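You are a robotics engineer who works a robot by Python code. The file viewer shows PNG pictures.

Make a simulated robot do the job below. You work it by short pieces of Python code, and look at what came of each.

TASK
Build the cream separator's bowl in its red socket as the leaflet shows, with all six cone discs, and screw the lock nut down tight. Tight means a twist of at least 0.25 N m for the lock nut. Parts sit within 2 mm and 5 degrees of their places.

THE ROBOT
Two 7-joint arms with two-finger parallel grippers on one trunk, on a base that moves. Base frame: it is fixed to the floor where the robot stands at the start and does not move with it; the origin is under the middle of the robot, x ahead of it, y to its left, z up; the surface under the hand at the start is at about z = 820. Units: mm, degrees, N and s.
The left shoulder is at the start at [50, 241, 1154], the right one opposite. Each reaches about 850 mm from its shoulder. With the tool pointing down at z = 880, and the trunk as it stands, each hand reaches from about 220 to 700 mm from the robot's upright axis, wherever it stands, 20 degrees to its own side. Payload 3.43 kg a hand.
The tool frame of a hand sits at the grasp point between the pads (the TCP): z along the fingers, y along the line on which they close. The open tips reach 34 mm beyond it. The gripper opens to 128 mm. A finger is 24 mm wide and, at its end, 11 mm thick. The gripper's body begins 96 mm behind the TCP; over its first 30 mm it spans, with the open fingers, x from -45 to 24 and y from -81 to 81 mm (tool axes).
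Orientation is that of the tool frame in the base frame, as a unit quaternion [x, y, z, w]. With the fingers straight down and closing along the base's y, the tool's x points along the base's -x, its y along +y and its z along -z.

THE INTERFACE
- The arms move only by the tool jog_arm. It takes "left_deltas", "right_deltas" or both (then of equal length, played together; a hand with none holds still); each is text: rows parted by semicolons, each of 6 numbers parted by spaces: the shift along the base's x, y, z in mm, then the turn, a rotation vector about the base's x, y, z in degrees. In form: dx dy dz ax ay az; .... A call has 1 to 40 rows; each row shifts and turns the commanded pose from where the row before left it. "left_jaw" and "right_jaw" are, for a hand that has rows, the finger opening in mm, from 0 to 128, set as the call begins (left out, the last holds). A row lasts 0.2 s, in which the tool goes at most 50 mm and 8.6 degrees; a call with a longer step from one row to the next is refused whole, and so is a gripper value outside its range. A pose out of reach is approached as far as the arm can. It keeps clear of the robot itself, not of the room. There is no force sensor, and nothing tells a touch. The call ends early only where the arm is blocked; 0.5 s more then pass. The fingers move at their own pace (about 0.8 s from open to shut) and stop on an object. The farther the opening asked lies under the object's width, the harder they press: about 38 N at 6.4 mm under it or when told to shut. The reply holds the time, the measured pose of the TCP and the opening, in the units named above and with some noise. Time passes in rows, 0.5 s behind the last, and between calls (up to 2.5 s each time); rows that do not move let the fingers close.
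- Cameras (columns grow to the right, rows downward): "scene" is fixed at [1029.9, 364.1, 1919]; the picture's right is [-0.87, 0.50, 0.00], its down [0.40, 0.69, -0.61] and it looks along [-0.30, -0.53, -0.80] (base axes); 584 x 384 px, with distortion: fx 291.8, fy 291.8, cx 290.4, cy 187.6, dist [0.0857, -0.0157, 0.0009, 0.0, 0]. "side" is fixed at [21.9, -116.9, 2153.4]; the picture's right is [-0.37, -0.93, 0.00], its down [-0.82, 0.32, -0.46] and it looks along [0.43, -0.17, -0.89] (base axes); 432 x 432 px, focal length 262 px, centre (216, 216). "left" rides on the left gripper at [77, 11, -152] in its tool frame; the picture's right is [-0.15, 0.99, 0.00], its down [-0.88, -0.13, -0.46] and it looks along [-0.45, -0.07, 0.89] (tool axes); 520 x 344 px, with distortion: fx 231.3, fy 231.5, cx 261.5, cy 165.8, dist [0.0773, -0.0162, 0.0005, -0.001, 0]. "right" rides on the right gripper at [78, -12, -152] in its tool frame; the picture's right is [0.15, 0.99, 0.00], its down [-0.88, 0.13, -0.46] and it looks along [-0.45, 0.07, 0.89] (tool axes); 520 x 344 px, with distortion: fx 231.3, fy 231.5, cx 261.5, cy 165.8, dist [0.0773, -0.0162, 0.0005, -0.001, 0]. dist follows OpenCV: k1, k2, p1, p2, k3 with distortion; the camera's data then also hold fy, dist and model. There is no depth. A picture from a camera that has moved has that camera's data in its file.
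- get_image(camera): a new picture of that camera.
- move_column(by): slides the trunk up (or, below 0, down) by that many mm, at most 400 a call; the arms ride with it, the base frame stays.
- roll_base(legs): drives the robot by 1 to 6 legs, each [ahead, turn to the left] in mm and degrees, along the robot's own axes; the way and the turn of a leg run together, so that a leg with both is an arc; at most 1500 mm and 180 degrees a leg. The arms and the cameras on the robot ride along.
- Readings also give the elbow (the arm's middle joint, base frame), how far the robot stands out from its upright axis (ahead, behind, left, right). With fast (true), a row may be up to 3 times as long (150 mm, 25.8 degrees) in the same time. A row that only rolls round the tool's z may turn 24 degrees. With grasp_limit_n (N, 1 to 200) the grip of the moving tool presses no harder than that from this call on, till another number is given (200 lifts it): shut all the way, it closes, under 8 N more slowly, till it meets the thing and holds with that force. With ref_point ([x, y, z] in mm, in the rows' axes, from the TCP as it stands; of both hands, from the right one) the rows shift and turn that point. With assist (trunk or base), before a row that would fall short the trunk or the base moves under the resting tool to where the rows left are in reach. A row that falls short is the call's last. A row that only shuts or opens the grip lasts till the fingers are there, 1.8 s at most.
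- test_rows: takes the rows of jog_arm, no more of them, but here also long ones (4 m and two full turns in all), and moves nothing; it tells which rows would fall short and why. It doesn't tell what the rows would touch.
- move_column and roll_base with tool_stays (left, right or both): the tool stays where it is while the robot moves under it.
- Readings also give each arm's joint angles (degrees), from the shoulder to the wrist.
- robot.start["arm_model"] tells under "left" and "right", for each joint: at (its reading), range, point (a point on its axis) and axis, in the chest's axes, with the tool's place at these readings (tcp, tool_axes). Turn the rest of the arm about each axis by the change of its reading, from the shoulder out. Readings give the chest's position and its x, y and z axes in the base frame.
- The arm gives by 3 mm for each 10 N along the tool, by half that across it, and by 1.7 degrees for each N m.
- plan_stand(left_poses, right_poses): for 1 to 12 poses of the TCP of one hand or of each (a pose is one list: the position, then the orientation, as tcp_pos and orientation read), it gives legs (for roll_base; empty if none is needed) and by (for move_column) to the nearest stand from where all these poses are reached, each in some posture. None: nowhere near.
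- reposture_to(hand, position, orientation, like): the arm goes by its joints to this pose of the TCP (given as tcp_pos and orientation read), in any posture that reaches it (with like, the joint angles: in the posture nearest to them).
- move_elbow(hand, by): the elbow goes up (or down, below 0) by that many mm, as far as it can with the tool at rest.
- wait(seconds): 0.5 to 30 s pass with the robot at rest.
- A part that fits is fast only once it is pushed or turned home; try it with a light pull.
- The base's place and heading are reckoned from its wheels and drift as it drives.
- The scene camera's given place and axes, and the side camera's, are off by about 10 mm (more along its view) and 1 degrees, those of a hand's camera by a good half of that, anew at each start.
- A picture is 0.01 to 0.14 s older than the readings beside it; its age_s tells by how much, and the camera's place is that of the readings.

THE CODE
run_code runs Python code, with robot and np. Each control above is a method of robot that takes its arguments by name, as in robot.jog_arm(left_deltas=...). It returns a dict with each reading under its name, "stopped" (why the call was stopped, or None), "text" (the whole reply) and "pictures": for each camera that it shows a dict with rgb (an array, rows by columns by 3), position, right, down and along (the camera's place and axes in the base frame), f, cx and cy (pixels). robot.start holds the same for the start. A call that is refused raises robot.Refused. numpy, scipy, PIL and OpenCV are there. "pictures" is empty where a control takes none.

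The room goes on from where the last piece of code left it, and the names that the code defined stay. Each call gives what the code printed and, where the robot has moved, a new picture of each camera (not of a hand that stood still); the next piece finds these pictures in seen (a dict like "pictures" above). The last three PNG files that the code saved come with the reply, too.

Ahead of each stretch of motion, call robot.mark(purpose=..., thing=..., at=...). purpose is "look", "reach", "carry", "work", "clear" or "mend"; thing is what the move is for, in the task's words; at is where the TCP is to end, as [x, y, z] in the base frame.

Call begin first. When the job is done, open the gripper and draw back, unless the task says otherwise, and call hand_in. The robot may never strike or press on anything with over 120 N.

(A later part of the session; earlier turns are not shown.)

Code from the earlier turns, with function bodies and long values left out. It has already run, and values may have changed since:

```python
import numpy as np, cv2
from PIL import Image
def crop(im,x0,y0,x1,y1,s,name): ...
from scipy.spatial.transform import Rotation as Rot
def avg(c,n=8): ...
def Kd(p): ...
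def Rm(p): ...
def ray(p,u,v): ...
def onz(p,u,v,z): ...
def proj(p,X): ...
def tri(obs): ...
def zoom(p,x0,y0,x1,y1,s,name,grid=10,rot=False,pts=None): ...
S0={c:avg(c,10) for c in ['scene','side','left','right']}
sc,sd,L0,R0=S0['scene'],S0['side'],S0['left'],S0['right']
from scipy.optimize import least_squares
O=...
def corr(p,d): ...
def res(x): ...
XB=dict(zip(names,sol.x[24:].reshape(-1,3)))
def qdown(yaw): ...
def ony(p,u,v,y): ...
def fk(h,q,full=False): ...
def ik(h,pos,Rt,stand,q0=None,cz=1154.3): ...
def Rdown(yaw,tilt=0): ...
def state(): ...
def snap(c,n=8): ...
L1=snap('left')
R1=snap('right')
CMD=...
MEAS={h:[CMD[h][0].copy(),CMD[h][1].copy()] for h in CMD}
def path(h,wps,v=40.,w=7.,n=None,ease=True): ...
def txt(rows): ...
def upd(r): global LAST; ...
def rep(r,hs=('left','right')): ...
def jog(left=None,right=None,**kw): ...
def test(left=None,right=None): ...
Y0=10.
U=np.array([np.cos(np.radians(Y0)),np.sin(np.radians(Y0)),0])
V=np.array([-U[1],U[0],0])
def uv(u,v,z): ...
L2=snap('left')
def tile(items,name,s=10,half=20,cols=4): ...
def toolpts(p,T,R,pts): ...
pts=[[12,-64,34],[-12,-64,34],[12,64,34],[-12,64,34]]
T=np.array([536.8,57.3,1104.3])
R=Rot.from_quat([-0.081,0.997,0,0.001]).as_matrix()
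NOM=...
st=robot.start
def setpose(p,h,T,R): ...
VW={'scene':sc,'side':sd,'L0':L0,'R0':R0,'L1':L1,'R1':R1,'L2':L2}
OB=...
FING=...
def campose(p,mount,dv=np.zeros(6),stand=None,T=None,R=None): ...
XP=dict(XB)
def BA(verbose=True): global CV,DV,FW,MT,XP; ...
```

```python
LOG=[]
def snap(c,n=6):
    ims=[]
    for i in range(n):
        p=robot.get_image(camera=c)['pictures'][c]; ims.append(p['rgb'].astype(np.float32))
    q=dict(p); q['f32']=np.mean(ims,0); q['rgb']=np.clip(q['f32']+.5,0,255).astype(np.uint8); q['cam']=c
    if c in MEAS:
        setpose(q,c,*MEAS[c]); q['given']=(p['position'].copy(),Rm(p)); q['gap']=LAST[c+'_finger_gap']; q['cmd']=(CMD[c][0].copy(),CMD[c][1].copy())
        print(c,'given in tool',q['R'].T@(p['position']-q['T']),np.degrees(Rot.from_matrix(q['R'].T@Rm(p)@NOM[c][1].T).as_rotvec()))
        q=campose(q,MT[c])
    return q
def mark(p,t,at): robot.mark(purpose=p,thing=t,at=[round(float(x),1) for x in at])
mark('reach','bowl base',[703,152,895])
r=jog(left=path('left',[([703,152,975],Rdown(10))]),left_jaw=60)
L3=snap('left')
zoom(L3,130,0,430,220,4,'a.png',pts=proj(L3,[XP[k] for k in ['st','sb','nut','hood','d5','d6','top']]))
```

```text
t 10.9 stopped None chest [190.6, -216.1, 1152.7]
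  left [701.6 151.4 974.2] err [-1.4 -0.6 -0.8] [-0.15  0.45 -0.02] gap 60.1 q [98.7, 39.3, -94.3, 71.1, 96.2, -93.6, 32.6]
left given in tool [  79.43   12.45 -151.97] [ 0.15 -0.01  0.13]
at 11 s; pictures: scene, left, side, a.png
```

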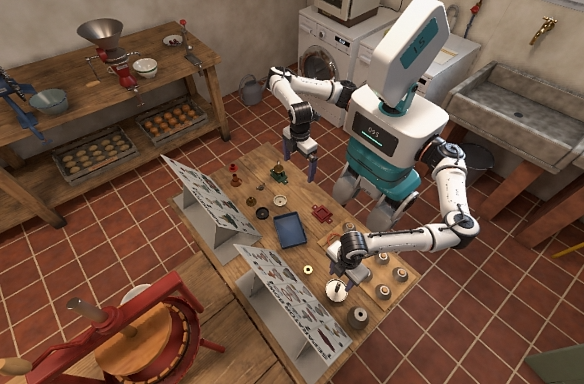

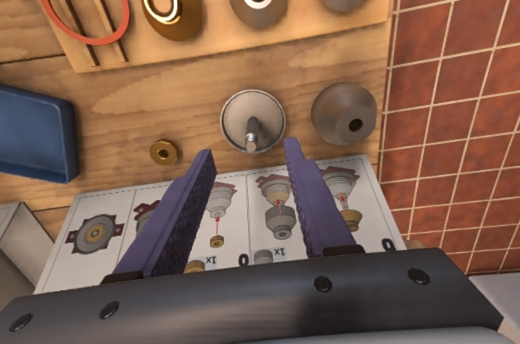

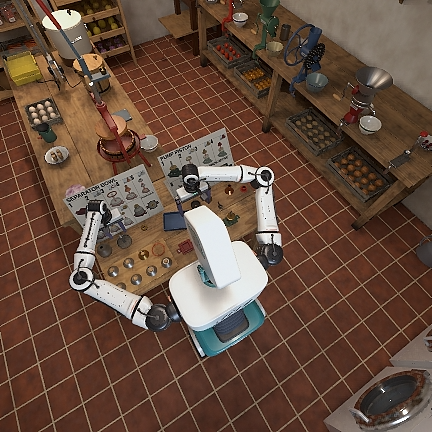

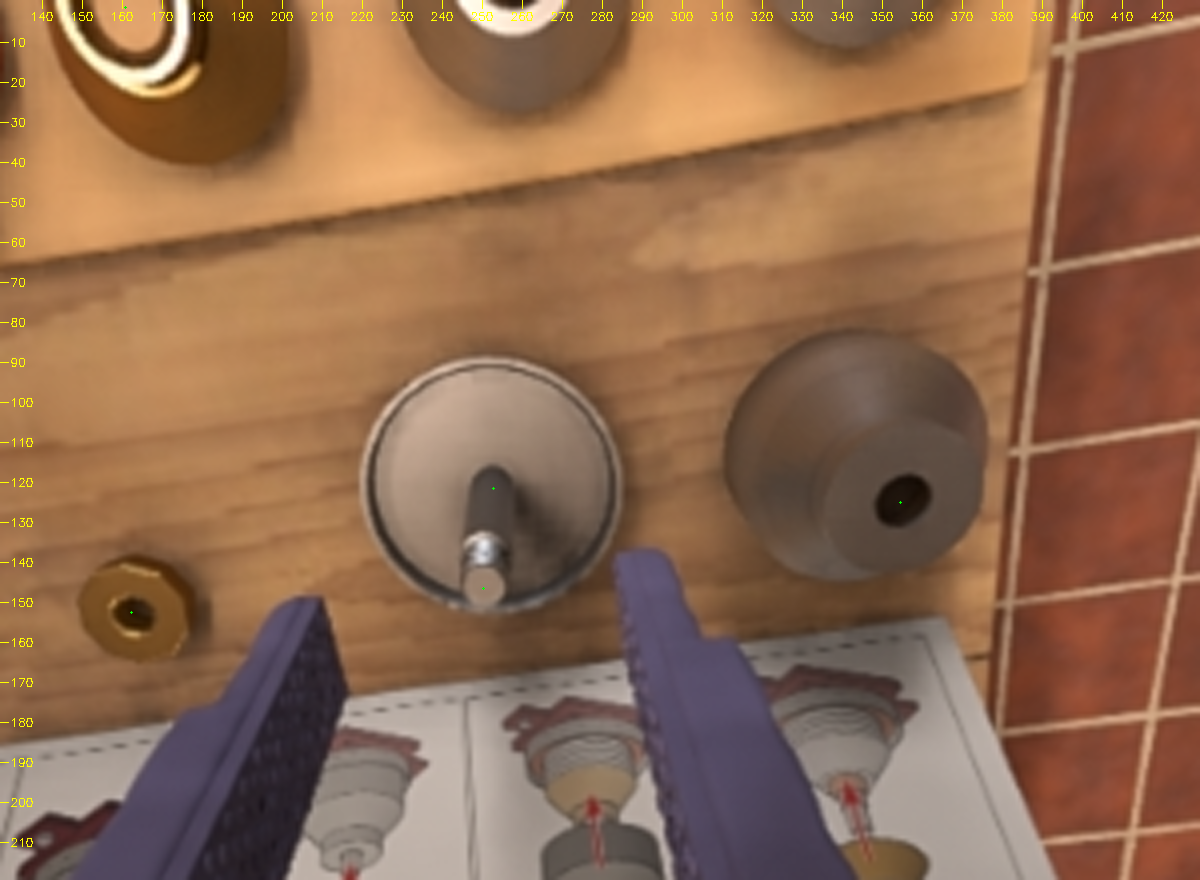

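```python
from scipy.ndimage import map_coordinates, gaussian_filter1d
VW['L3']=L3
OB['L3']=dict(nut=(162.7,152.8),sb=(252.7,121.0),st=(250.4,146.4),hood=(355.3,124.6),b2=(385.5,21),BL=(366,153.8),b1=(77.5,71.5),BR=(76,192))
BA()
def circ(c,r,a0=0,a1=360,n=48,A=None):
    t=np.radians(np.linspace(a0,a1,n,endpoint=(a1-a0)<360)); d=np.c_[np.cos(t),np.sin(t),0*t]
    if A is not None: d=d@A.T
    return np.array(c,float)+r*d
def edges(p,c,r,arcs=((0,360),),w=2.5,sign=0,A=None,n=60,ch=None):
    im=p['f32'];out=[]
    for a0,a1 in arcs:
        m=max(4,int(n*(a1-a0)/360)); P_=proj(p,circ(c,r,a0,a1,m,A));Pa=proj(p,circ(c,r,a0+1,a1+1,m,A));Po=proj(p,circ(c,r+.5,a0,a1,m,A))
        t=Pa-P_;N=np.c_[t[:,1],-t[:,0]];N/=np.linalg.norm(N,axis=1)[:,None];N*=np.sign(np.sum(N*(Po-P_),1))[:,None]
        s=np.arange(-w-1,w+1.01,.1)
        for q,nn in zip(P_,N):
            if not(3<q[0]<im.shape[1]-4 and 3<q[1]<im.shape[0]-4): continue
            xy=q+np.outer(s,nn)
            v=np.array([map_coordinates(p.setdefault('spl',[__import__('scipy.ndimage').ndimage.spline_filter(im[...,k]) for k in range(3)])[k] if 'spl' not in p else p['spl'][k],[xy[:,1],xy[:,0]],order=3,prefilter=False) for k in range(3)])
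            g=gaussian_filter1d(v,3,axis=1,order=1)*10
            if ch is not None: g=np.array(ch)@g*sign
            else: g=np.linalg.norm(g,axis=0) if sign==0 else sign*g.mean(0)*1.7
            g=g[10:-10];i=np.argmax(g)
            if 0<i<len(g)-1 and g[i]>6: out.append(q+s[10+i]*nn)
    return np.array(out).reshape(-1,2)
def rays(p,E):
    K,d=Kd(p);x=cv2.undistortPointsIter(np.array(E,float).reshape(-1,1,2),K,d,None,None,(3,30,1e-9))[:,0]
    return np.c_[x,np.ones(len(x))]@Rm(p).T
def cres(p,rr,c,r):
    X=p['position']+rr*((c[2]-p['position'][2])/rr[:,2])[:,None]
    return np.hypot(X[:,0]-c[0],X[:,1]-c[1])-r
def fitc(views,c,r,free='xyr',w=2.5,sign=0,it=3,ch=None,show=None):
    x=np.r_[np.array(c,float),r];idx=['xyzr'.index(k) for k in free]
    for k in range(it):
        Es=[edges(p,x[:3],x[3],arcs,w if k==0 else min(w,1.5),sign,ch=ch) for p,arcs in views]
        RR=[(p,rays(p,E)) for (p,_),E in zip(views,Es) if len(E)]
        def f(y):
            z=x.copy();z[idx]=y
            return np.concatenate([cres(p,rr,z[:3],z[3]) for p,rr in RR])
        s=least_squares(f,x[idx],loss='cauchy',f_scale=.3);x[idx]=s.x
    print('  fit',x,'n',len(s.fun),'mad',round(float(np.median(np.abs(s.fun))),2))
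    return x
ALL=((0,360),)
def over(p,box,s,name,circles=(),pts=(),n=36):
    P_=[proj(p,circ(c[:3],c[3],n=n)) for c in circles]+([proj(p,pts)] if len(pts) else [])
    zoom(p,*box,s,name,pts=np.vstack(P_) if P_ else None)
l3,l2,l1,r1,l0,r0=[CV[k] for k in['L3','L2','L1','R1','L0','R0']]
print('base rim');rim=fitc([(l3,((40,330),)),(l2,((-80,80),)),(l1,((-80,80),)),(r1,((-40,130),))],[*XP['sb'][:2],848],40.5,'xyzr')
print('spindle top');sp=fitc([(l3,ALL)],XP['st'],5.3,'xyr',w=1.5)
print('hood hole');hh=fitc([(l3,ALL),(l2,ALL),(r1,ALL),(l0,ALL)],XP['hood'],7,'xyzr',sign=1)
print('hood top');ht=fitc([(l3,((-20,100),)),(l2,((-90,150),)),(l0,ALL)],XP['hood'],20,'xyr')
print('nut');nt=fitc([(l3,ALL)],[*XP['nut'][:2],835],17,'xyr')
over(l3,(135,70,390,180),5,'a.png',[rim,sp,hh,ht,nt])
over(l2,(180,0,450,100),5,'b.png',[rim,sp,hh,ht,nt])
```

```text
rms 0.7345375415681489 mount {'left': array([ 3.28, 10.38,  3.79, -0.28, -0.23,  0.11]), 'right': array([ 1.66, -0.59,  2.62, -0.1 , -0.32, -0.59])} sd [0.51 0.54 0.97 0.14 0.13 0.1  0.54 0.57 1.23 0.14 0.15 0.1 ] stand [3.88 0.77 0.07] fw [-0.69 -3.87]
scene [ 2.21 -6.53 -1.64 -0.55  0.59  0.07] {'sb': (-0.2, -0.9)}
side [ 0.29 -5.46 -3.61 -0.11 -0.15 -0.61] {'TR': (-0.7, -0.9), 'BR': (0.3, 0.8), 'FL': (-0.2, -1.0)}
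L0 [ 0.11  0.03  0.01  0.04 -0.02  0.03] {}
R0 [-0.11 -0.03  0.12 -0.01 -0.02  0.01] {'st': (-0.1, 1.5)}
L1 [ 0.06 -0.03 -0.1  -0.04 -0.02 -0.04] {}
R1 [-0.01  0.01 -0.03  0.02  0.01 -0.02] {'st': (-0.0, 1.0)}
L2 [-0.12  0.07 -0.    0.03  0.03 -0.01] {}
L3 [ 0.06 -0.05  0.01 -0.03  0.    0.11] {}
[-0.1 -0.5 -0.  -0.2 -0.1 -0.   0.3  0.4] [ 0.2  0.4  0.1 -0.1  0.1 -0.  -0.5 -0.2]
BL [746.61 307.4  829.08] [1.   0.96 1.6 ]
BR [ 820.14 -102.    827.97] [1.14 0.88 1.37]
FL [385.92 262.19 822.41] [0.97 1.38 2.03]
FR [ 551.63 -680.45  816.9 ] [2.31 3.49 4.82]
TL [ 895.76  334.11 1080.35] [1.9  1.35 3.44]
TR [ 969.29  -76.2  1088.42] [1.93 1.08 1.34]
b1 [655.06 -46.38 830.61] [0.66 0.65 1.21]
b2 [594.92 289.55 830.31] [0.71 0.84 1.43]
b3 [470.59 -79.66 830.23] [0.67 0.72 1.35]
b4 [410.74 257.13 829.38] [0.82 1.07 1.75]
black [ 784.82 -282.9   824.8 ] [1.43 0.9  2.24]
d1 [506.35 -28.97 865.24] [0.6  0.65 1.3 ]
d2 [490.78  54.83 864.8 ] [0.56 0.66 1.19]
d3 [475.93 137.72 864.88] [0.65 0.73 1.45]
d4 [461.02 220.86 865.49] [0.65 0.84 1.43]
d5 [574.   155.1  865.56] [0.66 0.73 1.23]
d6 [558.99 238.6  864.9 ] [0.75 0.83 1.42]
dist [ 812.01 -505.85  875.4 ] [1.88 1.85 2.91]
hood [690.54 261.15 882.26] [0.7  0.81 1.17]
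k1 [ 531.54 -190.18  826.41] [0.78 0.72 1.67]
k2 [ 519.9  -123.72  827.03] [0.69 0.68 1.48]
k3 [ 585.27 -112.38  828.44] [0.76 0.71 1.68]
k4 [ 597.35 -178.74  828.62] [0.78 0.67 1.6 ]
nut [748.22  33.11 837.18] [0.99 0.65 1.33]
red [ 789.25 -591.58  845.47] [1.75 2.13 2.82]
ring [589.48  -7.18 843.15] [0.68 0.68 1.4 ]
s1 [ 566.7  -196.46  830.43] [0.74 0.71 1.49]
s2 [ 550.66 -106.57  830.24] [0.68 0.66 1.42]
sb [701.15 151.74 840.4 ] [0.68 0.57 1.19]
st [703.71 151.67 917.13] [0.61 0.43 1.  ]
top [589.01  71.62 867.71] [0.65 0.64 1.18]
white [ 686.71 -300.51  826.83] [1.19 0.91 2.96]
base rim
  fit [701.64 151.43 847.72  37.81] n 109 mad 0.27
spindle top
  fit [703.63 151.77 917.13   4.91] n 55 mad 0.11
hood hole
  fit [690.57 261.2  882.58   6.82] n 240 mad 0.3
hood top
  fit [690.89 261.32 882.26  20.55] n 112 mad 0.23
nut
  fit [750.82  32.12 835.    17.75] n 59 mad 0.3
at 11 s; pictures: a.png, b.png
```

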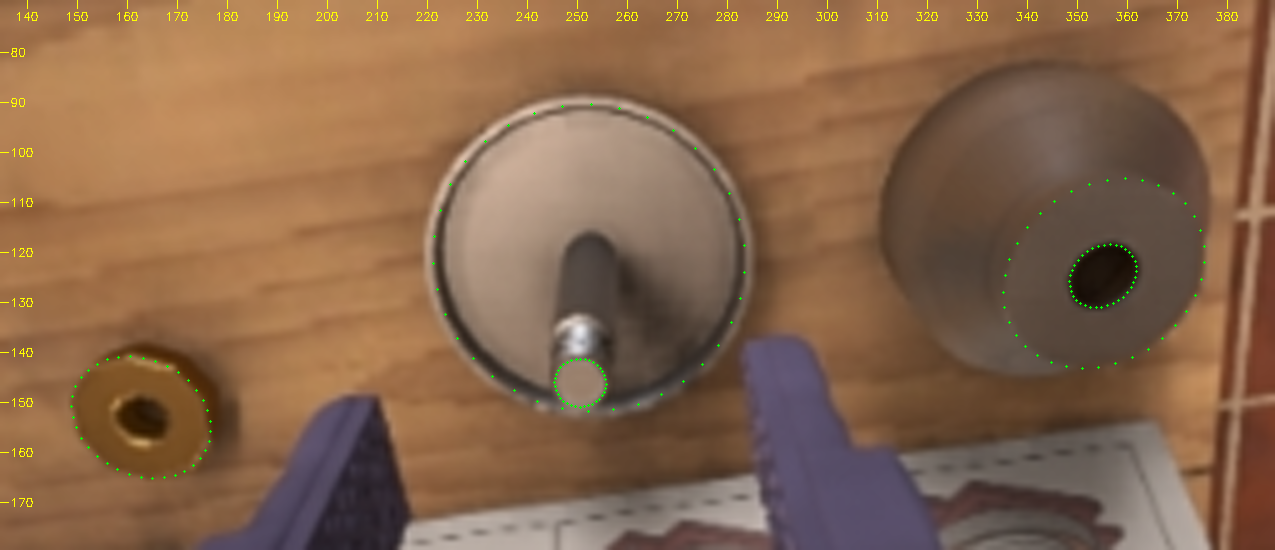

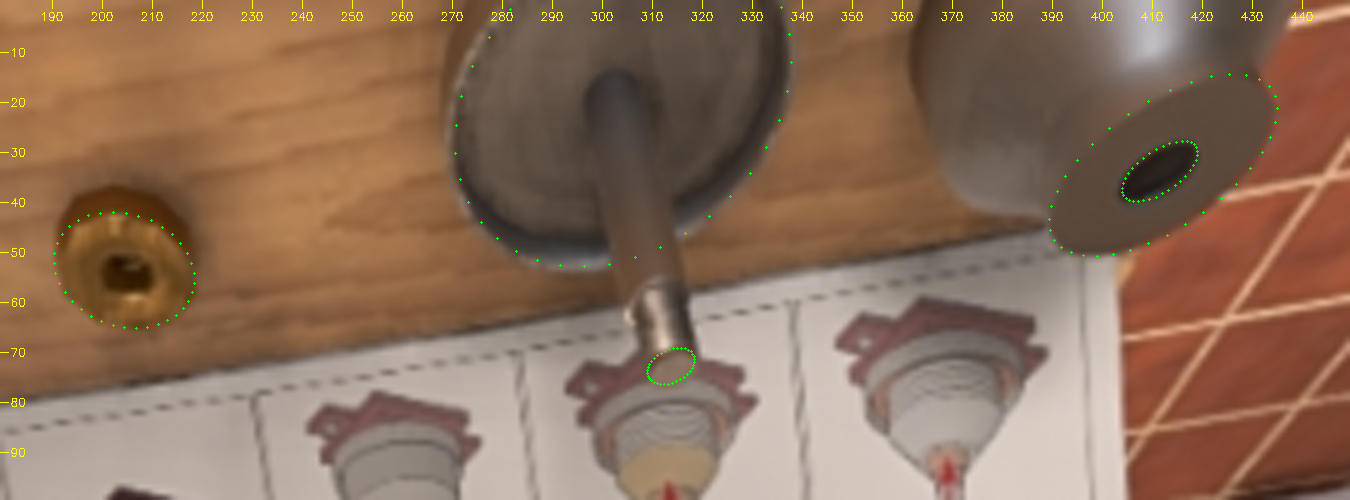

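```python
for p in (L0,R0,L1,R1,L2): p['given']=(np.array(p['position'],float),Rm(p))
FOB=[('left',128.1,FING['left']),('right',128.1,FING['right'])]
tile([(L3,210,160),(L3,288,150),(L3,252,122),(L2,303,20),(L1,300,183),(R1,434,190),(L0,249,237),(R0,350,231)],'a.png',s=9)
LEVEL=[['d1','d2','d3','d4','d5','d6'],['k1','k2','k3','k4'],['b1','b2','b3','b4'],['s1','s2'],['FL','FR']]
VERT=[('sb','st')]
def BA(verbose=True,src='tcp',sig=(.3,.08),commit=True):
    global MT,XP,CV,DV,FW
    vs=list(OB);cnt={}
    for v in vs:
        for k in OB[v]: cnt[k]=cnt.get(k,0)+1
    ns=sorted(k for k in cnt if cnt[k]>1)
    X0=np.array([XP[n] if n in XP else tri([(VW[v],*OB[v][n]) for v in vs if n in OB[v]])[0] for n in ns])
    nv=len(vs);N0=18
    def unpack(x): return {'left':x[:6],'right':x[6:12]},x[12:15],x[15:18],x[N0:N0+6*nv].reshape(-1,6),x[N0+6*nv:].reshape(-1,3)
    GT={}
    for v in vs:
        p=VW[v]
        if p['cam'] in NOM and src=='given':
            R=p['given'][1]@NOM[p['cam']][1].T; GT[v]=(p['given'][0]-R@({'left':[79.4,11.4,-152.3],'right':[77.9,-11.9,-151.1]}[p['cam']]),R)
    def cam(v,mt,stand,d):
        p=VW[v]
        if p['cam'] in('scene','side'): return corr(p,d)
        return campose(p,mt[p['cam']],d,stand if v in('L0','R0') else None,*GT.get(v,(None,None)))
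    def res(x,det=False):
        mt,stand,fw,dv,X=unpack(x);r=[];dd={}
        for i,v in enumerate(vs):
            ks=[k for k in OB[v] if k in ns]
            e=proj(cam(v,mt,stand,dv[i]),X[[ns.index(k) for k in ks]])-np.array([OB[v][k] for k in ks])
            dd[v]=dict(zip(ks,e.round(1)))
            r.append((e/0.35).ravel())
            r.append(dv[i]/([12,12,15,1,1,1] if v in('scene','side') else [sig[0]]*3+[sig[1]]*3))
        dd['f']=[]
        for h,g,px in FOB:
            q=campose(L1 if h=='left' else R1,mt[h],T=np.zeros(3),R=np.eye(3))
            w,z,y=12+fw[0],34+fw[1],g/2+fw[2]
            e=proj(q,[[w,-y,z],[-w,-y,z],[w,y,z],[-w,y,z]])-px;dd['f'].append(e.ravel().round(1))
            r.append((e/.4).ravel())
        for h in mt: r.append(mt[h]/[5,5,5,.6,.6,.6])
        r.append(stand/[15,15,1.5]); r.append(fw/[1,2,1])
        for g in LEVEL:
            z=X[[ns.index(k) for k in g],2]; r.append((z-z.mean())/.15)
        for a,b in VERT: r.append((X[ns.index(a),:2]-X[ns.index(b),:2])/.15)
        return dd if det else np.concatenate(r)
    s=least_squares(res,np.r_[np.zeros(N0+6*nv),X0.ravel()],loss='soft_l1',x_scale='jac')
    mt,stand,fw,dv,X=unpack(s.x)
    sdv=np.sqrt(np.diag(np.linalg.pinv(s.jac.T@s.jac)))
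    print(src,'cost',round(s.cost,1),'mount',mt,'sd',sdv[:12],'stand',stand,'fw',fw)
    if commit:
        MT,FW=mt,fw;XP.update(dict(zip(ns,X)));DV=dict(zip(vs,dv));CV={v:cam(v,MT,stand,dv[i]) for i,v in enumerate(vs)}
    if verbose:
        dd=res(s.x,True)
        for i,v in enumerate(vs): print(v,dv[i],{k:tuple(e.tolist()) for k,e in dd[v].items() if np.abs(e).max()>.75})
        print(np.array(dd['f']))
    print({n:X[i].round(1).tolist() for i,n in enumerate(ns) if verbose or n in('st','sb','s1','s2','FL','d1')})
BA(False,'given',commit=False);BA(True,'tcp')
```

```text
given cost 76.8 mount {'left': array([ 5.04, 10.01,  5.18, -0.4 , -0.37, -0.08]), 'right': array([ 3.08, -0.46,  3.76,  0.02, -0.38, -0.64])} sd [0.83 0.53 0.96 0.11 0.13 0.11 0.85 0.53 1.19 0.12 0.15 0.1 ] stand [2.99 0.45 0.05] fw [-0.47  0.01  0.98]
{'FL': [384.3, 262.3, 819.8], 'd1': [505.1, -29.4, 863.5], 's1': [565.8, -196.9, 828.7], 's2': [549.6, -107.0, 828.7], 'sb': [701.4, 151.8, 837.7], 'st': [701.5, 151.7, 915.9]}
tcp cost 73.6 mount {'left': array([ 3.81, 10.64,  3.48, -0.23, -0.25,  0.1 ]), 'right': array([ 2.32, -0.47,  1.91, -0.04, -0.33, -0.58])} sd [0.99 0.55 0.99 0.11 0.13 0.1  1.01 0.51 1.2  0.11 0.14 0.1 ] stand [3.73 0.59 0.09] fw [-0.61 -3.23  0.45]
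scene [ 2.09 -5.28 -3.04 -0.45  0.61  0.1 ] {}
side [ 0.35 -6.05 -4.93 -0.12 -0.13 -0.65] {'TR': (-0.6, -0.9), 'BR': (0.3, 0.8), 'FL': (-0.2, -0.9)}
L0 [ 0.1   0.01 -0.02  0.05 -0.01  0.03] {}
R0 [-0.1  -0.01  0.13 -0.01 -0.02  0.01] {'k3': (0.3, -0.9), 'st': (0.1, 1.3)}
L1 [ 0.02 -0.03 -0.12 -0.05  0.   -0.04] {}
R1 [-0.02 -0.   -0.01  0.01  0.01 -0.01] {'sb': (-0.8, -0.2)}
L2 [-0.08  0.11  0.05  0.02  0.01 -0.01] {'sb': (-0.4, 0.9)}
L3 [ 0.08 -0.07 -0.04 -0.03 -0.02  0.11] {'sb': (0.2, 0.8), 'st': (0.0, -1.0)}
[[-0.3 -0.5 -0.1 -0.2  0.   0.   0.4  0.4]
 [ 0.2  0.4  0.1 -0.1  0.  -0.  -0.5 -0.2]]
{'BL': [746.4, 307.5, 829.0], 'BR': [820.0, -102.3, 828.1], 'FL': [385.2, 262.5, 821.9], 'FR': [551.0, -679.1, 821.9], 'TL': [896.0, 334.4, 1080.2], 'TR': [969.3, -76.4, 1088.8], 'b1': [654.8, -46.7, 830.4], 'b2': [594.5, 289.5, 830.4], 'b3': [470.1, -79.9, 830.4], 'b4': [410.0, 256.6, 830.4], 'black': [784.4, -283.3, 825.5], 'd1': [505.9, -29.1, 865.3], 'd2': [490.3, 54.6, 865.2], 'd3': [475.4, 137.6, 865.2], 'd4': [460.5, 220.9, 865.3], 'd5': [573.6, 155.1, 865.3], 'd6': [558.4, 238.5, 865.2], 'dist': [811.5, -506.3, 876.5], 'hood': [690.2, 261.2, 882.1], 'k1': [531.1, -190.3, 827.8], 'k2': [519.4, -124.0, 827.8], 'k3': [585.0, -112.7, 827.8], 'k4': [597.2, -179.3, 827.8], 'nut': [747.9, 33.0, 837.3], 'red': [788.7, -592.0, 846.6], 'ring': [589.1, -7.4, 843.3], 's1': [566.3, -196.8, 830.7], 's2': [550.2, -106.9, 830.7], 'sb': [702.2, 151.7, 839.4], 'st': [702.3, 151.6, 917.6], 'top': [588.6, 71.5, 867.9], 'white': [686.2, -300.9, 827.7]}
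at 11 s; pictures: a.png
```

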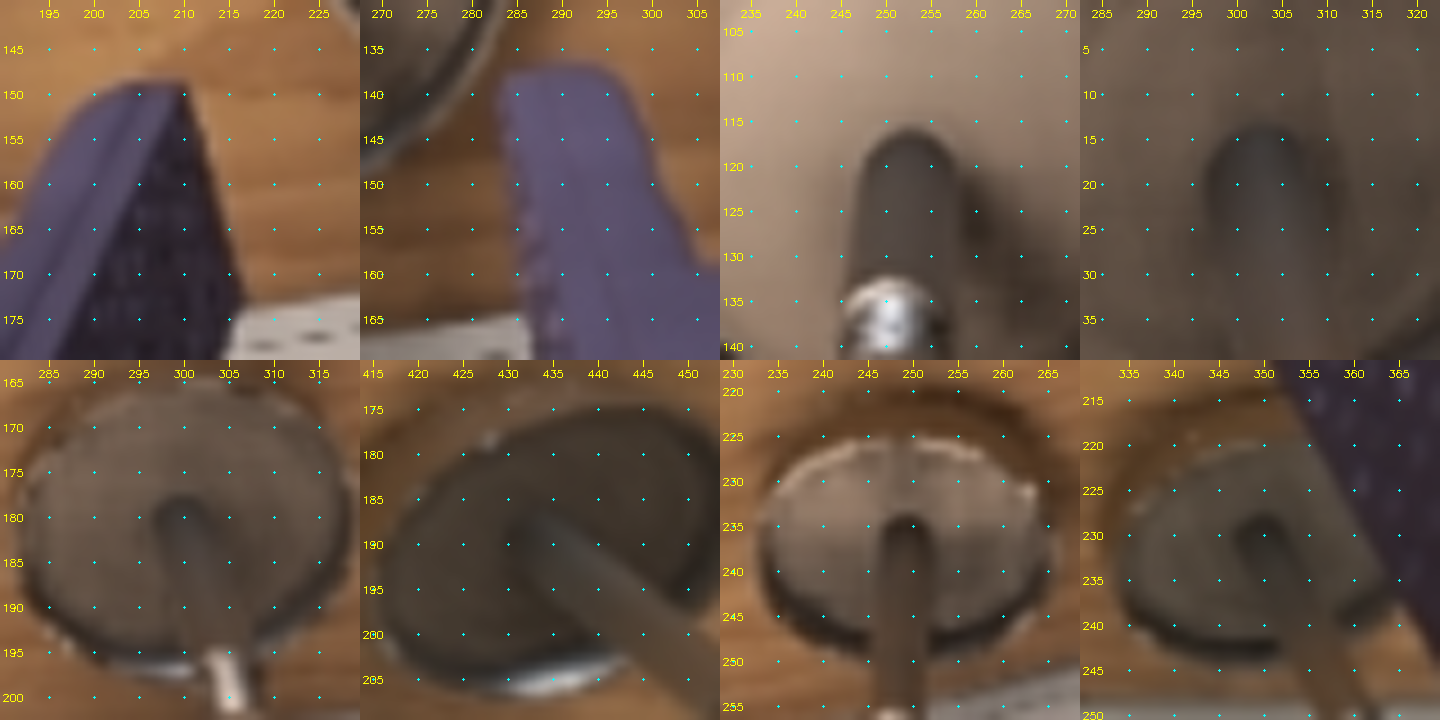

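```python
r=jog(left=path('left',[([703,152,893],Rdown(10))],v=35),left_jaw=34)
L4=snap('left')
zoom(L4,170,70,330,230,6,'a.png',pts=proj(L4,[XP[k] for k in ['st','sb']]))
```

```text
t 12.0 stopped None chest [191.0, -214.8, 1156.9]
  left [704.6 151.8 894.4] err [ 1.6 -0.2  1.4] [-0.04  0.46 -0.02] gap 34.2 q [90.5, 39.1, -96.3, 71.0, 92.6, -84.9, 32.5]
left given in tool [  79.65   11.98 -152.56] [ 0.18 -0.01  0.2 ]
at 12 s; pictures: scene, left, side, a.png
```

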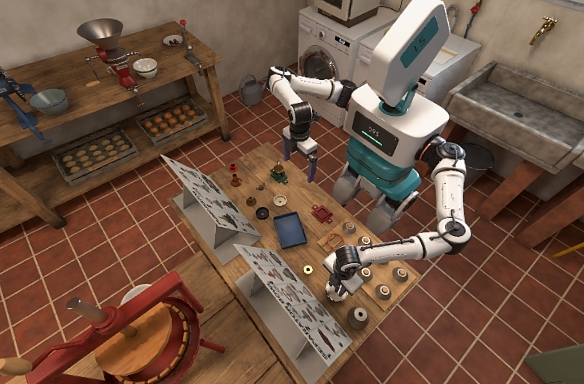

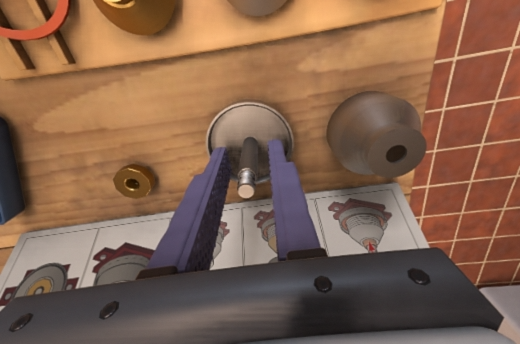

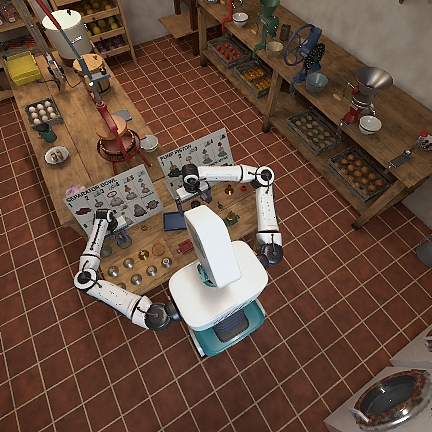

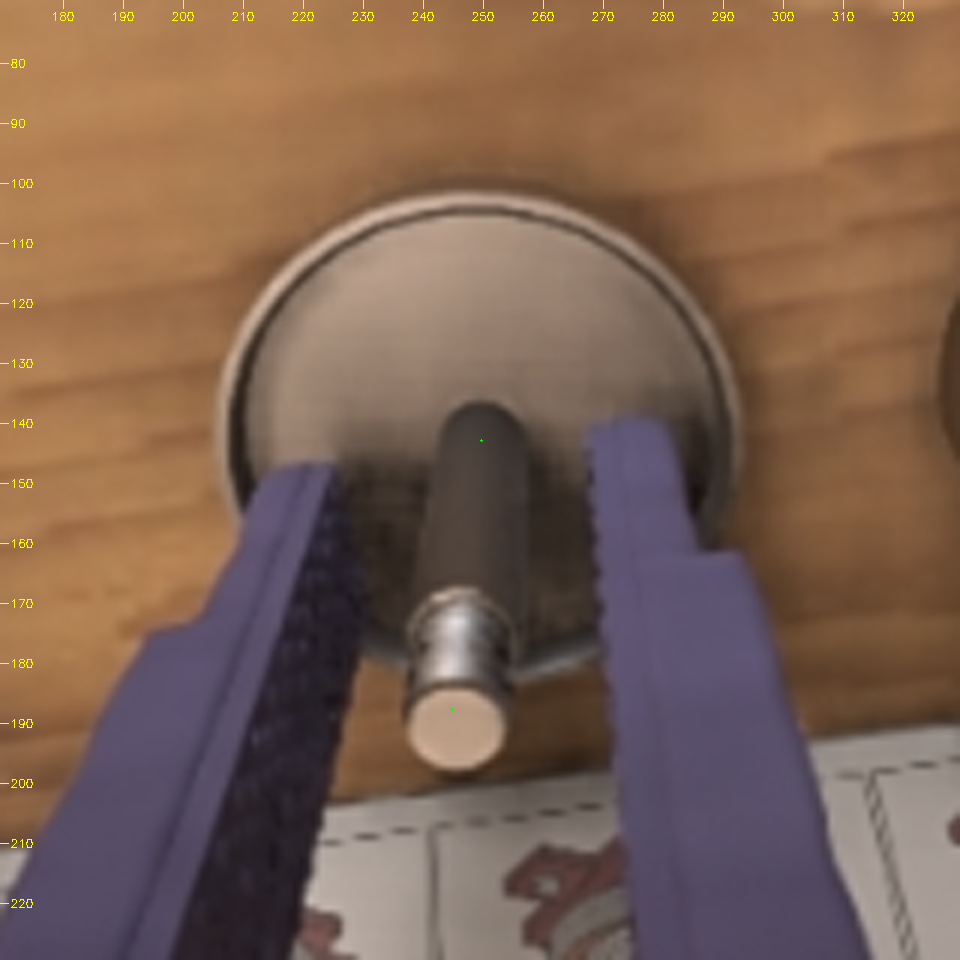

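```python
tile([(L4,133,184),(L4,396,153),(L4,245,185),(L4,440,8),(L4,8,80),(L4,400,184),(L4,226,158),(L4,270,150)],'a.png',s=9)
VW['L4']=L4
OB['L4']=dict(sb=(250.0,143.3),st=(245.7,190.9),hood=(396,153.6),nut=(132.4,184.2))
VERT=[]
BA(True,'given',commit=False);BA(True,'tcp')
```

```text
given cost 76.0 mount {'left': array([ 4.91,  9.74,  6.2 , -0.46, -0.5 , -0.03]), 'right': array([ 2.69, -0.62,  4.9 , -0.06, -0.44, -0.62])} sd [0.79 0.5  0.9  0.11 0.13 0.11 0.81 0.52 1.15 0.12 0.14 0.1 ] stand [3.31 0.57 0.06] fw [-0.56 -0.27  0.55]
scene [ 3.72 -7.92 -0.3  -0.65  0.54  0.13] {'sb': (-0.1, -0.9)}
side [ 2.21 -5.61 -1.37 -0.14 -0.23 -0.66] {'TR': (-0.6, -1.0), 'BR': (0.3, 0.8), 'FL': (-0.2, -0.9)}
L0 [ 0.07 -0.07 -0.05  0.01  0.03  0.  ] {}
R0 [-0.07  0.07  0.15  0.04 -0.03  0.02] {'k3': (0.3, -0.9), 'st': (-0.0, 1.6)}
L1 [ 0.05  0.55  0.05  0.04 -0.04  0.05] {}
R1 [-0.01 -0.08 -0.08 -0.04  0.01 -0.02] {'st': (-0.0, 0.9)}
L2 [ 0.04  0.01 -0.04  0.03  0.01 -0.03] {}
L3 [ 0.23 -0.18  0.34 -0.06 -0.02  0.12] {}
L4 [-0.51 -0.03 -0.42 -0.01  0.02 -0.03] {}
[[-0.2 -0.6 -0.1 -0.2 -0.   0.1  0.3  0.5]
 [ 0.1  0.3  0.  -0.1  0.1  0.  -0.5 -0.1]]
{'BL': [746.4, 307.6, 827.9], 'BR': [820.1, -101.8, 826.5], 'FL': [385.5, 262.6, 819.5], 'FR': [551.7, -677.8, 819.5], 'TL': [895.1, 334.0, 1079.2], 'TR': [968.5, -76.5, 1088.3], 'b1': [655.1, -46.1, 828.3], 'b2': [594.8, 289.7, 828.2], 'b3': [470.5, -79.6, 828.2], 'b4': [410.2, 256.5, 828.2], 'black': [784.7, -282.6, 823.4], 'd1': [506.1, -29.0, 863.3], 'd2': [490.5, 54.6, 863.3], 'd3': [475.6, 137.5, 863.3], 'd4': [460.7, 220.7, 863.3], 'd5': [573.6, 155.2, 863.4], 'd6': [558.6, 238.5, 863.3], 'dist': [811.6, -505.4, 874.1], 'hood': [689.9, 261.4, 881.2], 'k1': [531.4, -189.7, 825.4], 'k2': [519.7, -123.6, 825.4], 'k3': [585.2, -112.2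, 825.4], 'k4': [597.4, -178.7, 825.4], 'nut': [748.8, 33.3, 835.4], 'red': [788.9, -590.8, 844.3], 'ring': [589.2, -7.1, 841.5], 's1': [566.6, -196.3, 828.3], 's2': [550.5, -106.4, 828.3], 'sb': [700.7, 151.8, 839.2], 'st': [703.0, 151.7, 915.8], 'top': [588.6, 71.5, 866.2], 'white': [686.5, -300.3, 825.5]}
tcp cost 72.9 mount {'left': array([ 3.88, 10.27,  4.47, -0.34, -0.38,  0.15]), 'right': array([ 2.08, -0.7 ,  3.11, -0.14, -0.4 , -0.56])} sd [0.96 0.51 0.93 0.11 0.12 0.1  0.98 0.51 1.16 0.11 0.14 0.1 ] stand [3.93 0.73 0.1 ] fw [-0.69 -3.14  0.15]
scene [ 1.32 -6.14 -2.23 -0.54  0.63  0.11] {'sb': (-0.2, -1.0)}
side [ 0.99 -6.49 -3.15 -0.14 -0.19 -0.61] {'TR': (-0.6, -0.9), 'BR': (0.3, 0.8), 'FL': (-0.2, -0.9)}
L0 [ 0.11  0.01 -0.01  0.04 -0.01  0.04] {}
R0 [-0.11 -0.01  0.09 -0.01 -0.01  0.  ] {'k3': (0.3, -0.9), 'st': (-0.1, 1.5)}
L1 [ 0.05 -0.   -0.05 -0.04 -0.01 -0.02] {}
R1 [ 0.02  0.03 -0.    0.03  0.01 -0.01] {'st': (0.0, 0.9)}
L2 [-0.08  0.09  0.06  0.04  0.02 -0.01] {}
L3 [ 0.43  0.06  0.16 -0.01 -0.03  0.14] {}
L4 [-0.43 -0.22 -0.38 -0.02  0.01 -0.04] {}
[[-0.2 -0.4 -0.1 -0.1 -0.  -0.   0.4  0.3]
 [ 0.1  0.5  0.  -0.1  0.1 -0.  -0.4 -0.3]]
{'BL': [747.3, 307.8, 829.1], 'BR': [820.8, -101.7, 827.7], 'FL': [386.2, 263.2, 821.4], 'FR': [551.6, -677.7, 821.3], 'TL': [896.6, 334.4, 1080.1], 'TR': [969.7, -76.3, 1088.4], 'b1': [655.6, -46.0, 829.8], 'b2': [595.5, 290.0, 829.8], 'b3': [470.9, -79.2, 829.8], 'b4': [411.0, 257.2, 829.8], 'black': [785.0, -282.7, 824.7], 'd1': [506.6, -28.6, 864.8], 'd2': [491.1, 55.1, 864.8], 'd3': [476.3, 138.0, 864.8], 'd4': [461.4, 221.4, 864.8], 'd5': [574.4, 155.6, 864.8], 'd6': [559.4, 239.0, 864.8], 'dist': [811.9, -505.6, 875.3], 'hood': [691.0, 261.6, 882.4], 'k1': [531.8, -189.6, 826.9], 'k2': [520.2, -123.3, 827.0], 'k3':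 [585.7, -112.1, 827.0], 'k4': [597.9, -178.6, 827.0], 'nut': [749.4, 33.5, 836.7], 'red': [789.1, -591.1, 845.4], 'ring': [589.8, -6.9, 842.9], 's1': [567.0, -196.1, 829.9], 's2': [551.0, -106.2, 829.9], 'sb': [701.5, 151.9, 840.6], 'st': [703.9, 151.8, 917.3], 'top': [589.4, 71.9, 867.5], 'white': [686.8, -300.3, 826.8]}
at 12 s; pictures: a.png
```

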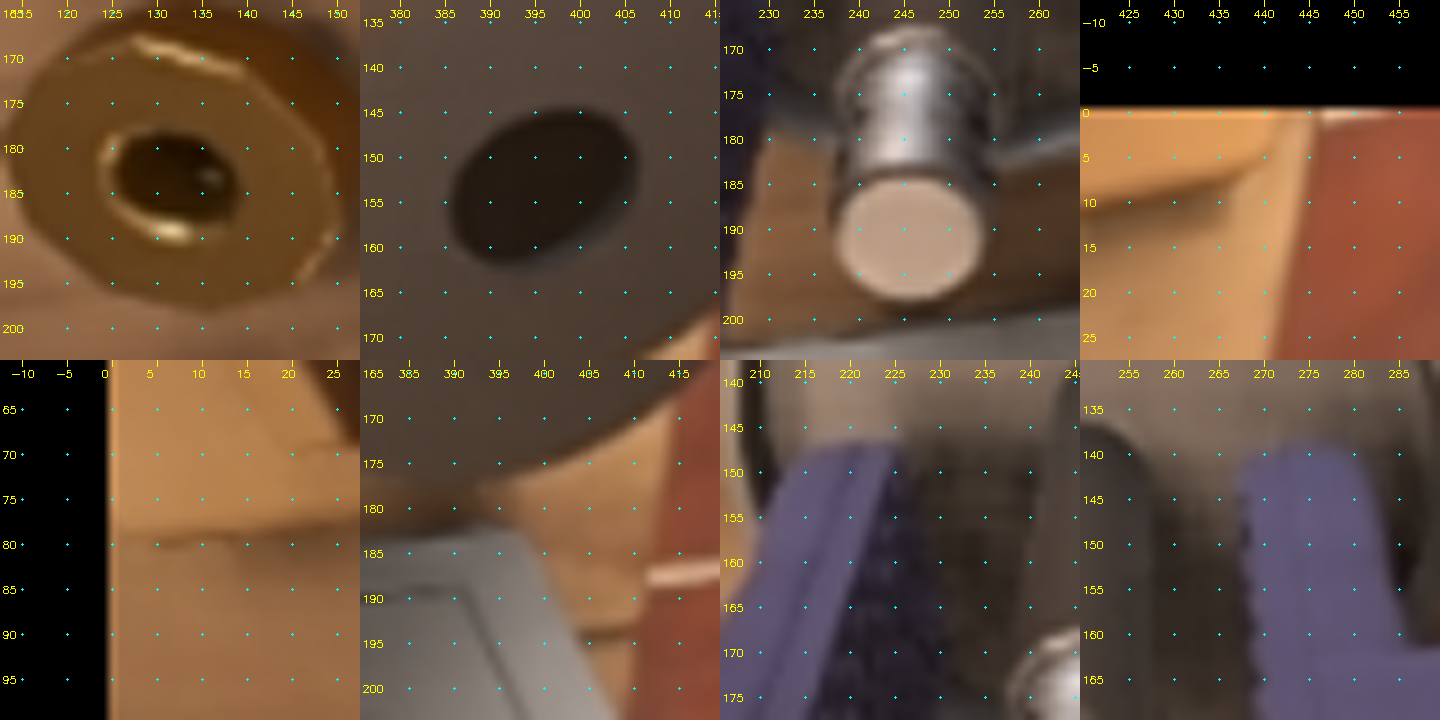

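```python
Z0=[[0]*6]
r=jog(left=Z0,left_jaw=0); print(r['right_tcp_pos'],r['right_orientation'])
L5=snap('left')
zoom(L5,170,70,330,230,6,'a.png',pts=proj(L5,[XP[k] for k in ['st','sb']]))
SK=np.mean([XP[k] for k in['k1','k2','k3','k4']],0);print(SK,SK@U,SK@V)
gp=onz(CV['R1'],181-42,52,830); print('pump clamp',gp,gp@U,gp@V, tri([(CV['R1'],113.5,51),(CV['R0'],29.5,192.5),(CV['scene'],278,161)]))
stand=(191.5,-213.8,9.2)
for az in (60,70,80):
  for tilt in (45,55):
    R=Rdown(10+az,tilt); d=np.array([np.cos(np.radians(10+az)),np.sin(np.radians(10+az)),0])
    cam=SK-285*d; cam[2]=975
    T=cam-R@(NOM['right'][0]+MT['right'][:3])
    print(az,tilt,T,T@U,T@V,ik('right',T,R,stand))
```

```text
t 12.8 stopped None chest [191.0, -214.8, 1156.9]
  left [704.5 152.1 894.3] err [1.5 0.1 1.3] [-0.15  0.45 -0.02] gap 13.5 q [90.5, 39.2, -96.2, 71.0, 92.6, -84.8, 32.5]
[631.8, -244.1, 1104.3] [-0.08, 0.997, 0.0, 0.0]
left given in tool [  79.66   11.78 -152.57] [ 0.09 -0.05  0.18]
[ 558.91 -150.89  826.97] 524.2183464504279 -245.65030415121348
pump clamp [ 629.81 -449.71  830.  ] 542.1463227947143 -552.2422011237411 (array([ 619.79, -432.75,  934.46]), [array([ 0.4, -0.2]), array([ 0.6, -0. ]), array([-0.1, -0.2])])
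60 45 [ 504.87 -262.21  926.34] 451.6714689045109 -345.8953966378645 (array([ 110.,   68., -130.,  142., -104.,   27., -170.]), np.float64(38.6))
60 55 [ 506.92 -256.58  955.2 ] 454.6661056470483 -340.70853364957725 (array([ 120.,   69., -145.,  142., -109.,    9., -170.]), np.float64(43.7))
70 45 [ 525.03 -269.9   926.34] 470.1809966167414 -356.9700815147677 (array([ 124.,   62., -145.,  142., -107.,   19., -170.]), np.float64(13.3))
70 55 [ 526.07 -264.    955.2 ] 472.2294487925233 -351.3420054169742 (array([ 121.,   67., -145.,  142., -112.,   10., -170.]), np.float64(24.1))
80 45 [ 546.21 -273.98  926.34] 490.3324218594501 -364.6623712870046 (array([ 124.,   60., -145.,  142., -111.,   19., -170.]), np.float64(32.9))
80 55 [ 546.21 -267.99  955.2 ] 491.3724482856822 -358.7640883239926 (array([ 123.,   65., -145.,  142., -115.,   11., -170.]), np.float64(40.5))
at 13 s; pictures: scene, left, side, a.png
```

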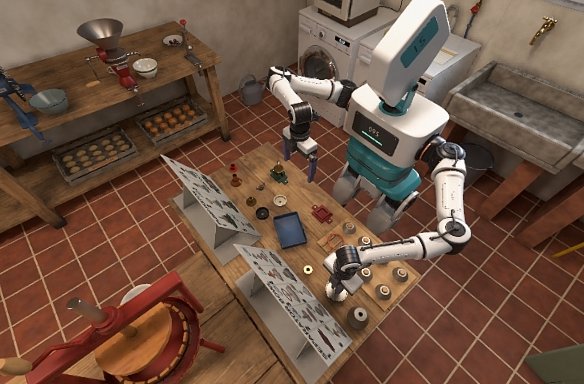

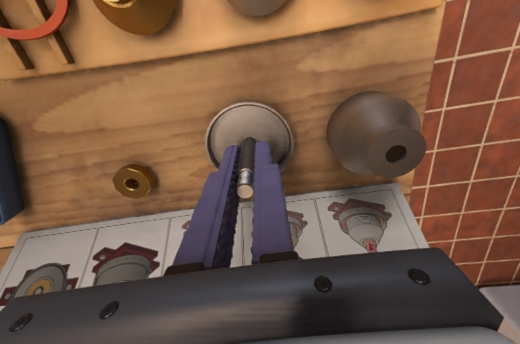

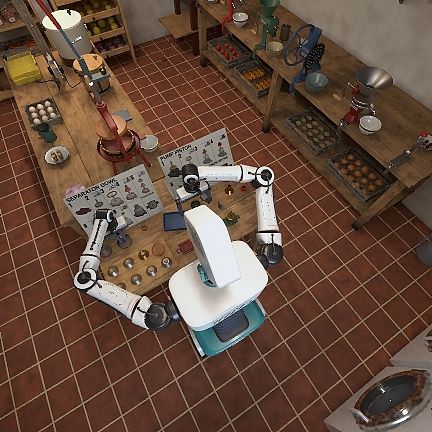

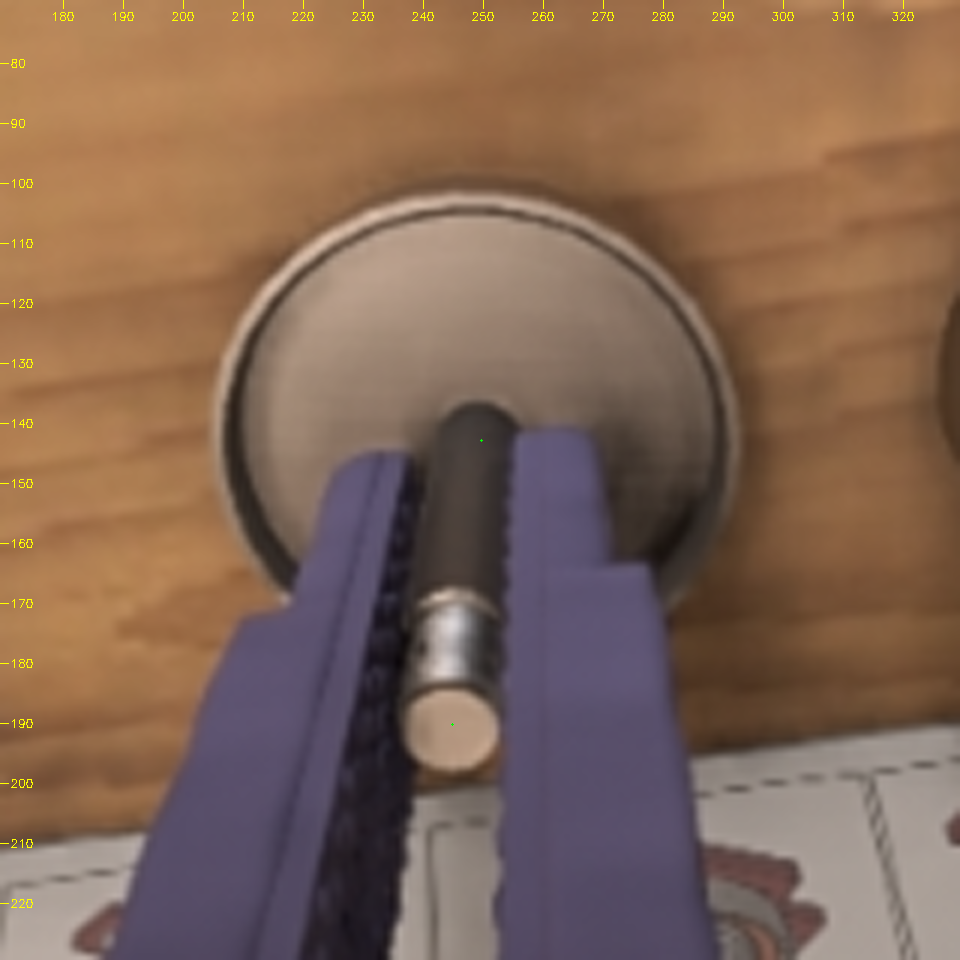

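```python
def Rtilt(yaw,az,tilt):
    a=np.radians(Y0+az); ax=np.array([np.sin(a),-np.cos(a),0])
    return Rot.from_rotvec(ax*np.radians(tilt)).as_matrix()@Rdown(yaw)
def handpts(T,R,gap):
    pts=[[x,s*(gap/2+t),z] for x in(-12,12) for s in(-1,1) for z,t in((34,0),(34,11),(0,20),(-50,22),(-96,25))]
    pts+=[[x,y,z] for x in(-45,-10,24) for y in(-85,-40,0,40,85) for z in(-96,-126,-160)]+[[x,y,z] for x in(60,100) for y in(-35,35) for z in(-140,-180)]
    pts+=[[45*np.cos(a),45*np.sin(a),z] for a in np.arange(0,6.2,.8) for z in(-190,-236,-280)]
    return np.array(pts)@R.T+T
from scipy.spatial.distance import cdist
LP=np.vstack([handpts(np.array([SK[0],SK[1],z]),Rdown(10),g) for z in range(880,1090,20) for g in (14,80)])
PUMP=np.array([[619.8,-432.7,z] for z in range(820,940,10)])
for yaw,az,tilt,caz,d,cz in [(10,60,30,70,290,1020),(10,60,35,75,300,1020),(20,50,35,75,300,1010),(10,45,35,60,300,1020),(20,60,35,85,300,1030),(10,70,35,80,310,1030),(10,70,40,80,310,1020),(25,60,40,85,320,1020)]:
    R=Rtilt(yaw,az,tilt); dd=np.array([np.cos(np.radians(Y0+caz)),np.sin(np.radians(Y0+caz)),0])
    cam=SK-d*dd;cam[2]=cz;T=cam-R@(NOM['right'][0]+MT['right'][:3])
    q=campose(R1,MT['right'],T=T,R=R); hp=handpts(T,R,20)
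    print((yaw,az,tilt,caz,d,cz),T,ik('right',T,R,stand),proj(q,[[*SK[:2],cz-20],[*SK[:2],917],[*SK[:2],835]]).round().tolist(),'clear',cdist(hp,LP).min().round(),cdist(hp,PUMP).min().round(),hp[:,2].min().round())
```

```text
(10, 60, 30, 70, 290, 1020) [ 608.34 -346.53  916.58] (array([  91.,   75.,  -98.,  131.,  -92.,   54., -126.]), np.float64(0.0)) [[538.0, 196.0], [442.0, 133.0], [383.0, 95.0]] clear 81.0 41.0 875.0
(10, 60, 35, 75, 300, 1020) [ 635.48 -351.75  927.31] (array([  91.,   77.,  -98.,  126.,  -85.,   50., -135.]), np.float64(0.0)) [[539.0, 151.0], [444.0, 97.0], [384.0, 62.0]] clear 99.0 32.0 886.0
(20, 50, 35, 75, 300, 1010) [ 640.09 -347.35  927.9 ] (array([  91.,   76.,  -98.,  130.,  -97.,   49., -136.]), np.float64(0.0)) [[520.0, 193.0], [456.0, 129.0], [406.0, 79.0]] clear 87.0 39.0 887.0
(10, 45, 35, 60, 300, 1020) [ 575.14 -346.14  935.67] (array([  98.,   82., -105.,  142., -102.,   52., -118.]), np.float64(11.2)) [[472.0, 205.0], [410.0, 140.0], [368.0, 95.0]] clear 76.0 66.0 894.0
(20, 60, 35, 85, 300, 1030) [ 681.39 -340.57  943.14] (array([  89.,   70.,  -93.,  116.,  -81.,   53., -148.]), np.float64(0.0)) [[571.0, 149.0], [465.0, 80.0], [406.0, 41.0]] clear 97.0 74.0 902.0
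(10, 70, 35, 80, 310, 1030) [ 649.17 -357.37  930.59] (array([  89.,   74.,  -95.,  118.,  -74.,   55., -144.]), np.float64(0.0)) [[550.0, 131.0], [437.0, 85.0], [375.0, 59.0]] clear 113.0 35.0 889.0
(10, 70, 40, 80, 310, 1020) [ 650.59 -349.28  931.22] (array([  87.,   75.,  -95.,  117.,  -70.,   50., -149.]), np.float64(0.0)) [[511.0, 115.0], [421.0, 76.0], [360.0, 49.0]] clear 106.0 37.0 890.0
(25, 60, 40, 85, 320, 1020) [ 681.5  -348.8   948.11] (array([  88.,   74.,  -93.,  117.,  -77.,   49., -159.]), np.float64(0.0)) [[520.0, 150.0], [450.0, 89.0], [400.0, 44.0]] clear 112.0 72.0 907.0
at 13 s; pictures: none, as the robot has not moved
```

```python
rng=np.random.default_rng(0)
best=[]
for i in range(12000):
    yaw=rng.uniform(-5,60);az=rng.uniform(30,100);tilt=rng.uniform(30,55);caz=rng.uniform(60,100);d=rng.uniform(260,340);cz=rng.uniform(980,1070)
    R=Rtilt(yaw,az,tilt); dd=np.array([np.cos(np.radians(Y0+caz)),np.sin(np.radians(Y0+caz)),0])
    cam=SK-d*dd;cam[2]=cz;T=cam-R@(NOM['right'][0]+MT['right'][:3])
    q=campose(R1,MT['right'],T=T,R=R)
    px=proj(q,[[*SK[:2],cz-30],[*SK[:2],917],[*SK[:2],825]])
    if px[0,0]>465 or px[0,1]>225 or px[2,1]<45 or px[:,0].min()<340: continue
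    hp=handpts(T,R,20);c1=cdist(hp,LP).min();c2=cdist(hp,PUMP).min()
    if c1<55 or c2<55 or hp[:,2].min()<885: continue
    best.append((np.degrees(Rot.from_matrix(R@CMD['right'][1].T).magnitude())+d*.3,yaw,az,tilt,caz,d,cz,T,R,px,c1,c2))
best.sort(key=lambda x:x[0]);print(len(best));k=0
for b in best[:150]:
    q_,e=ik('right',b[7],b[8],stand)
    if e<.5 and q_[3]<137 and q_[6]>-160:
        print(np.round(b[:7]),b[7],q_,b[9].round().tolist(),round(b[10]),round(b[11]));k+=1
        if k>9:break
```

```text
271
[ 122.   19.   52.   39.   70.  273. 1038.] [ 621.92 -312.84  963.36] [  93.   74.  -95.  134.  -96.   50. -127.] [[459.0, 171.0], [394.0, 101.0], [348.0, 49.0]] 56 62
[ 126.   20.   55.   35.   70.  299. 1037.] [ 607.8  -339.31  953.01] [  94.   78.  -97.  135.  -91.   53. -134.] [[461.0, 196.0], [398.0, 129.0], [355.0, 82.0]] 77 64
[ 131.   33.   68.   35.   82.  296. 1020.] [ 646.77 -320.18  934.81] [  88.   69.  -92.  120.  -80.   54. -158.] [[459.0, 199.0], [407.0, 142.0], [361.0, 91.0]] 68 61
[ 133.   30.   47.   38.   74.  298. 1069.] [ 631.4  -332.86  999.62] [  98.   77.  -92.  134.  -92.   55. -141.] [[457.0, 203.0], [399.0, 105.0], [369.0, 52.0]] 68 92
[ 133.   32.   44.   36.   74.  300. 1042.] [ 633.06 -337.73  968.89] [  96.   76.  -95.  135.  -99.   54. -141.] [[464.0, 222.0], [418.0, 138.0], [388.0, 80.0]] 66 75
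[ 134.   19.   57.   37.   70.  319. 1058.] [ 604.54 -356.04  976.7 ] [  98.   83.  -96.  134.  -83.   54. -141.] [[455.0, 188.0], [384.0, 116.0], [345.0, 74.0]] 91 59
[ 134.   16.   57.   40.   70.  312. 1039.] [ 609.82 -349.86  963.32] [  96.   84.  -98.  134.  -85.   48. -138.] [[455.0, 165.0], [391.0, 106.0], [345.0, 62.0]] 88 60
[ 134.   32.   53.   36.   74.  306. 1060.] [ 624.19 -338.14  983.35] [  97.   77.  -93.  133.  -88.   56. -147.] [[446.0, 214.0], [390.0, 127.0], [359.0, 77.0]] 73 78
[ 136.   30.   64.   37.   76.  314. 1048.] [ 620.65 -340.14  967.52] [  94.   77.  -93.  128.  -79.   54. -154.] [[435.0, 202.0], [378.0, 133.0], [341.0, 87.0]] 78 69
[ 138.   28.   61.   39.   79.  317. 1035.] [ 641.82 -345.02  961.59] [  92.   78.  -94.  125.  -79.   51. -156.] [[457.0, 177.0], [401.0, 115.0], [359.0, 68.0]] 88 62
at 13 s; pictures: none, as the robot has not moved
```

```python
yaw,az,tilt,caz,d,cz=26,63,37,76,300,1030
RO=Rtilt(yaw,az,tilt); dd=np.array([np.cos(np.radians(Y0+caz)),np.sin(np.radians(Y0+caz)),0])
cam=SK-d*dd;cam[2]=cz;TO=cam-RO@(NOM['right'][0]+MT['right'][:3])
q=campose(R1,MT['right'],T=TO,R=RO);hp=handpts(TO,RO,44)
print(TO,proj(q,[[*SK[:2],cz-20],[*SK[:2],917],[*SK[:2],825]]),cdist(hp,LP).min(),cdist(hp,PUMP).min(),hp[:,2].min(),ik('right',TO,RO,stand))
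rl=path('left',[([700,146,970],None),([SK[0]+2,SK[1],1080],Rdown(10))],v=38)
rr=path('right',[(TO,RO)],v=30,w=6)
print(len(rl),len(rr))
rr=np.vstack([rr,np.zeros((len(rl)-len(rr),6))])
test(left=rl,right=rr)
```

```text
[ 626.83 -330.25  949.55] [[458.68 195.84]
 [393.53 127.71]
 [349.55  80.03]] 65.56634399622695 51.613047378494464 902.9456576682219 (array([  91.,   75.,  -95.,  127.,  -83.,   51., -148.]), np.float64(0.0))
15 8
every row is in reach
at 13 s; pictures: scene, side
```

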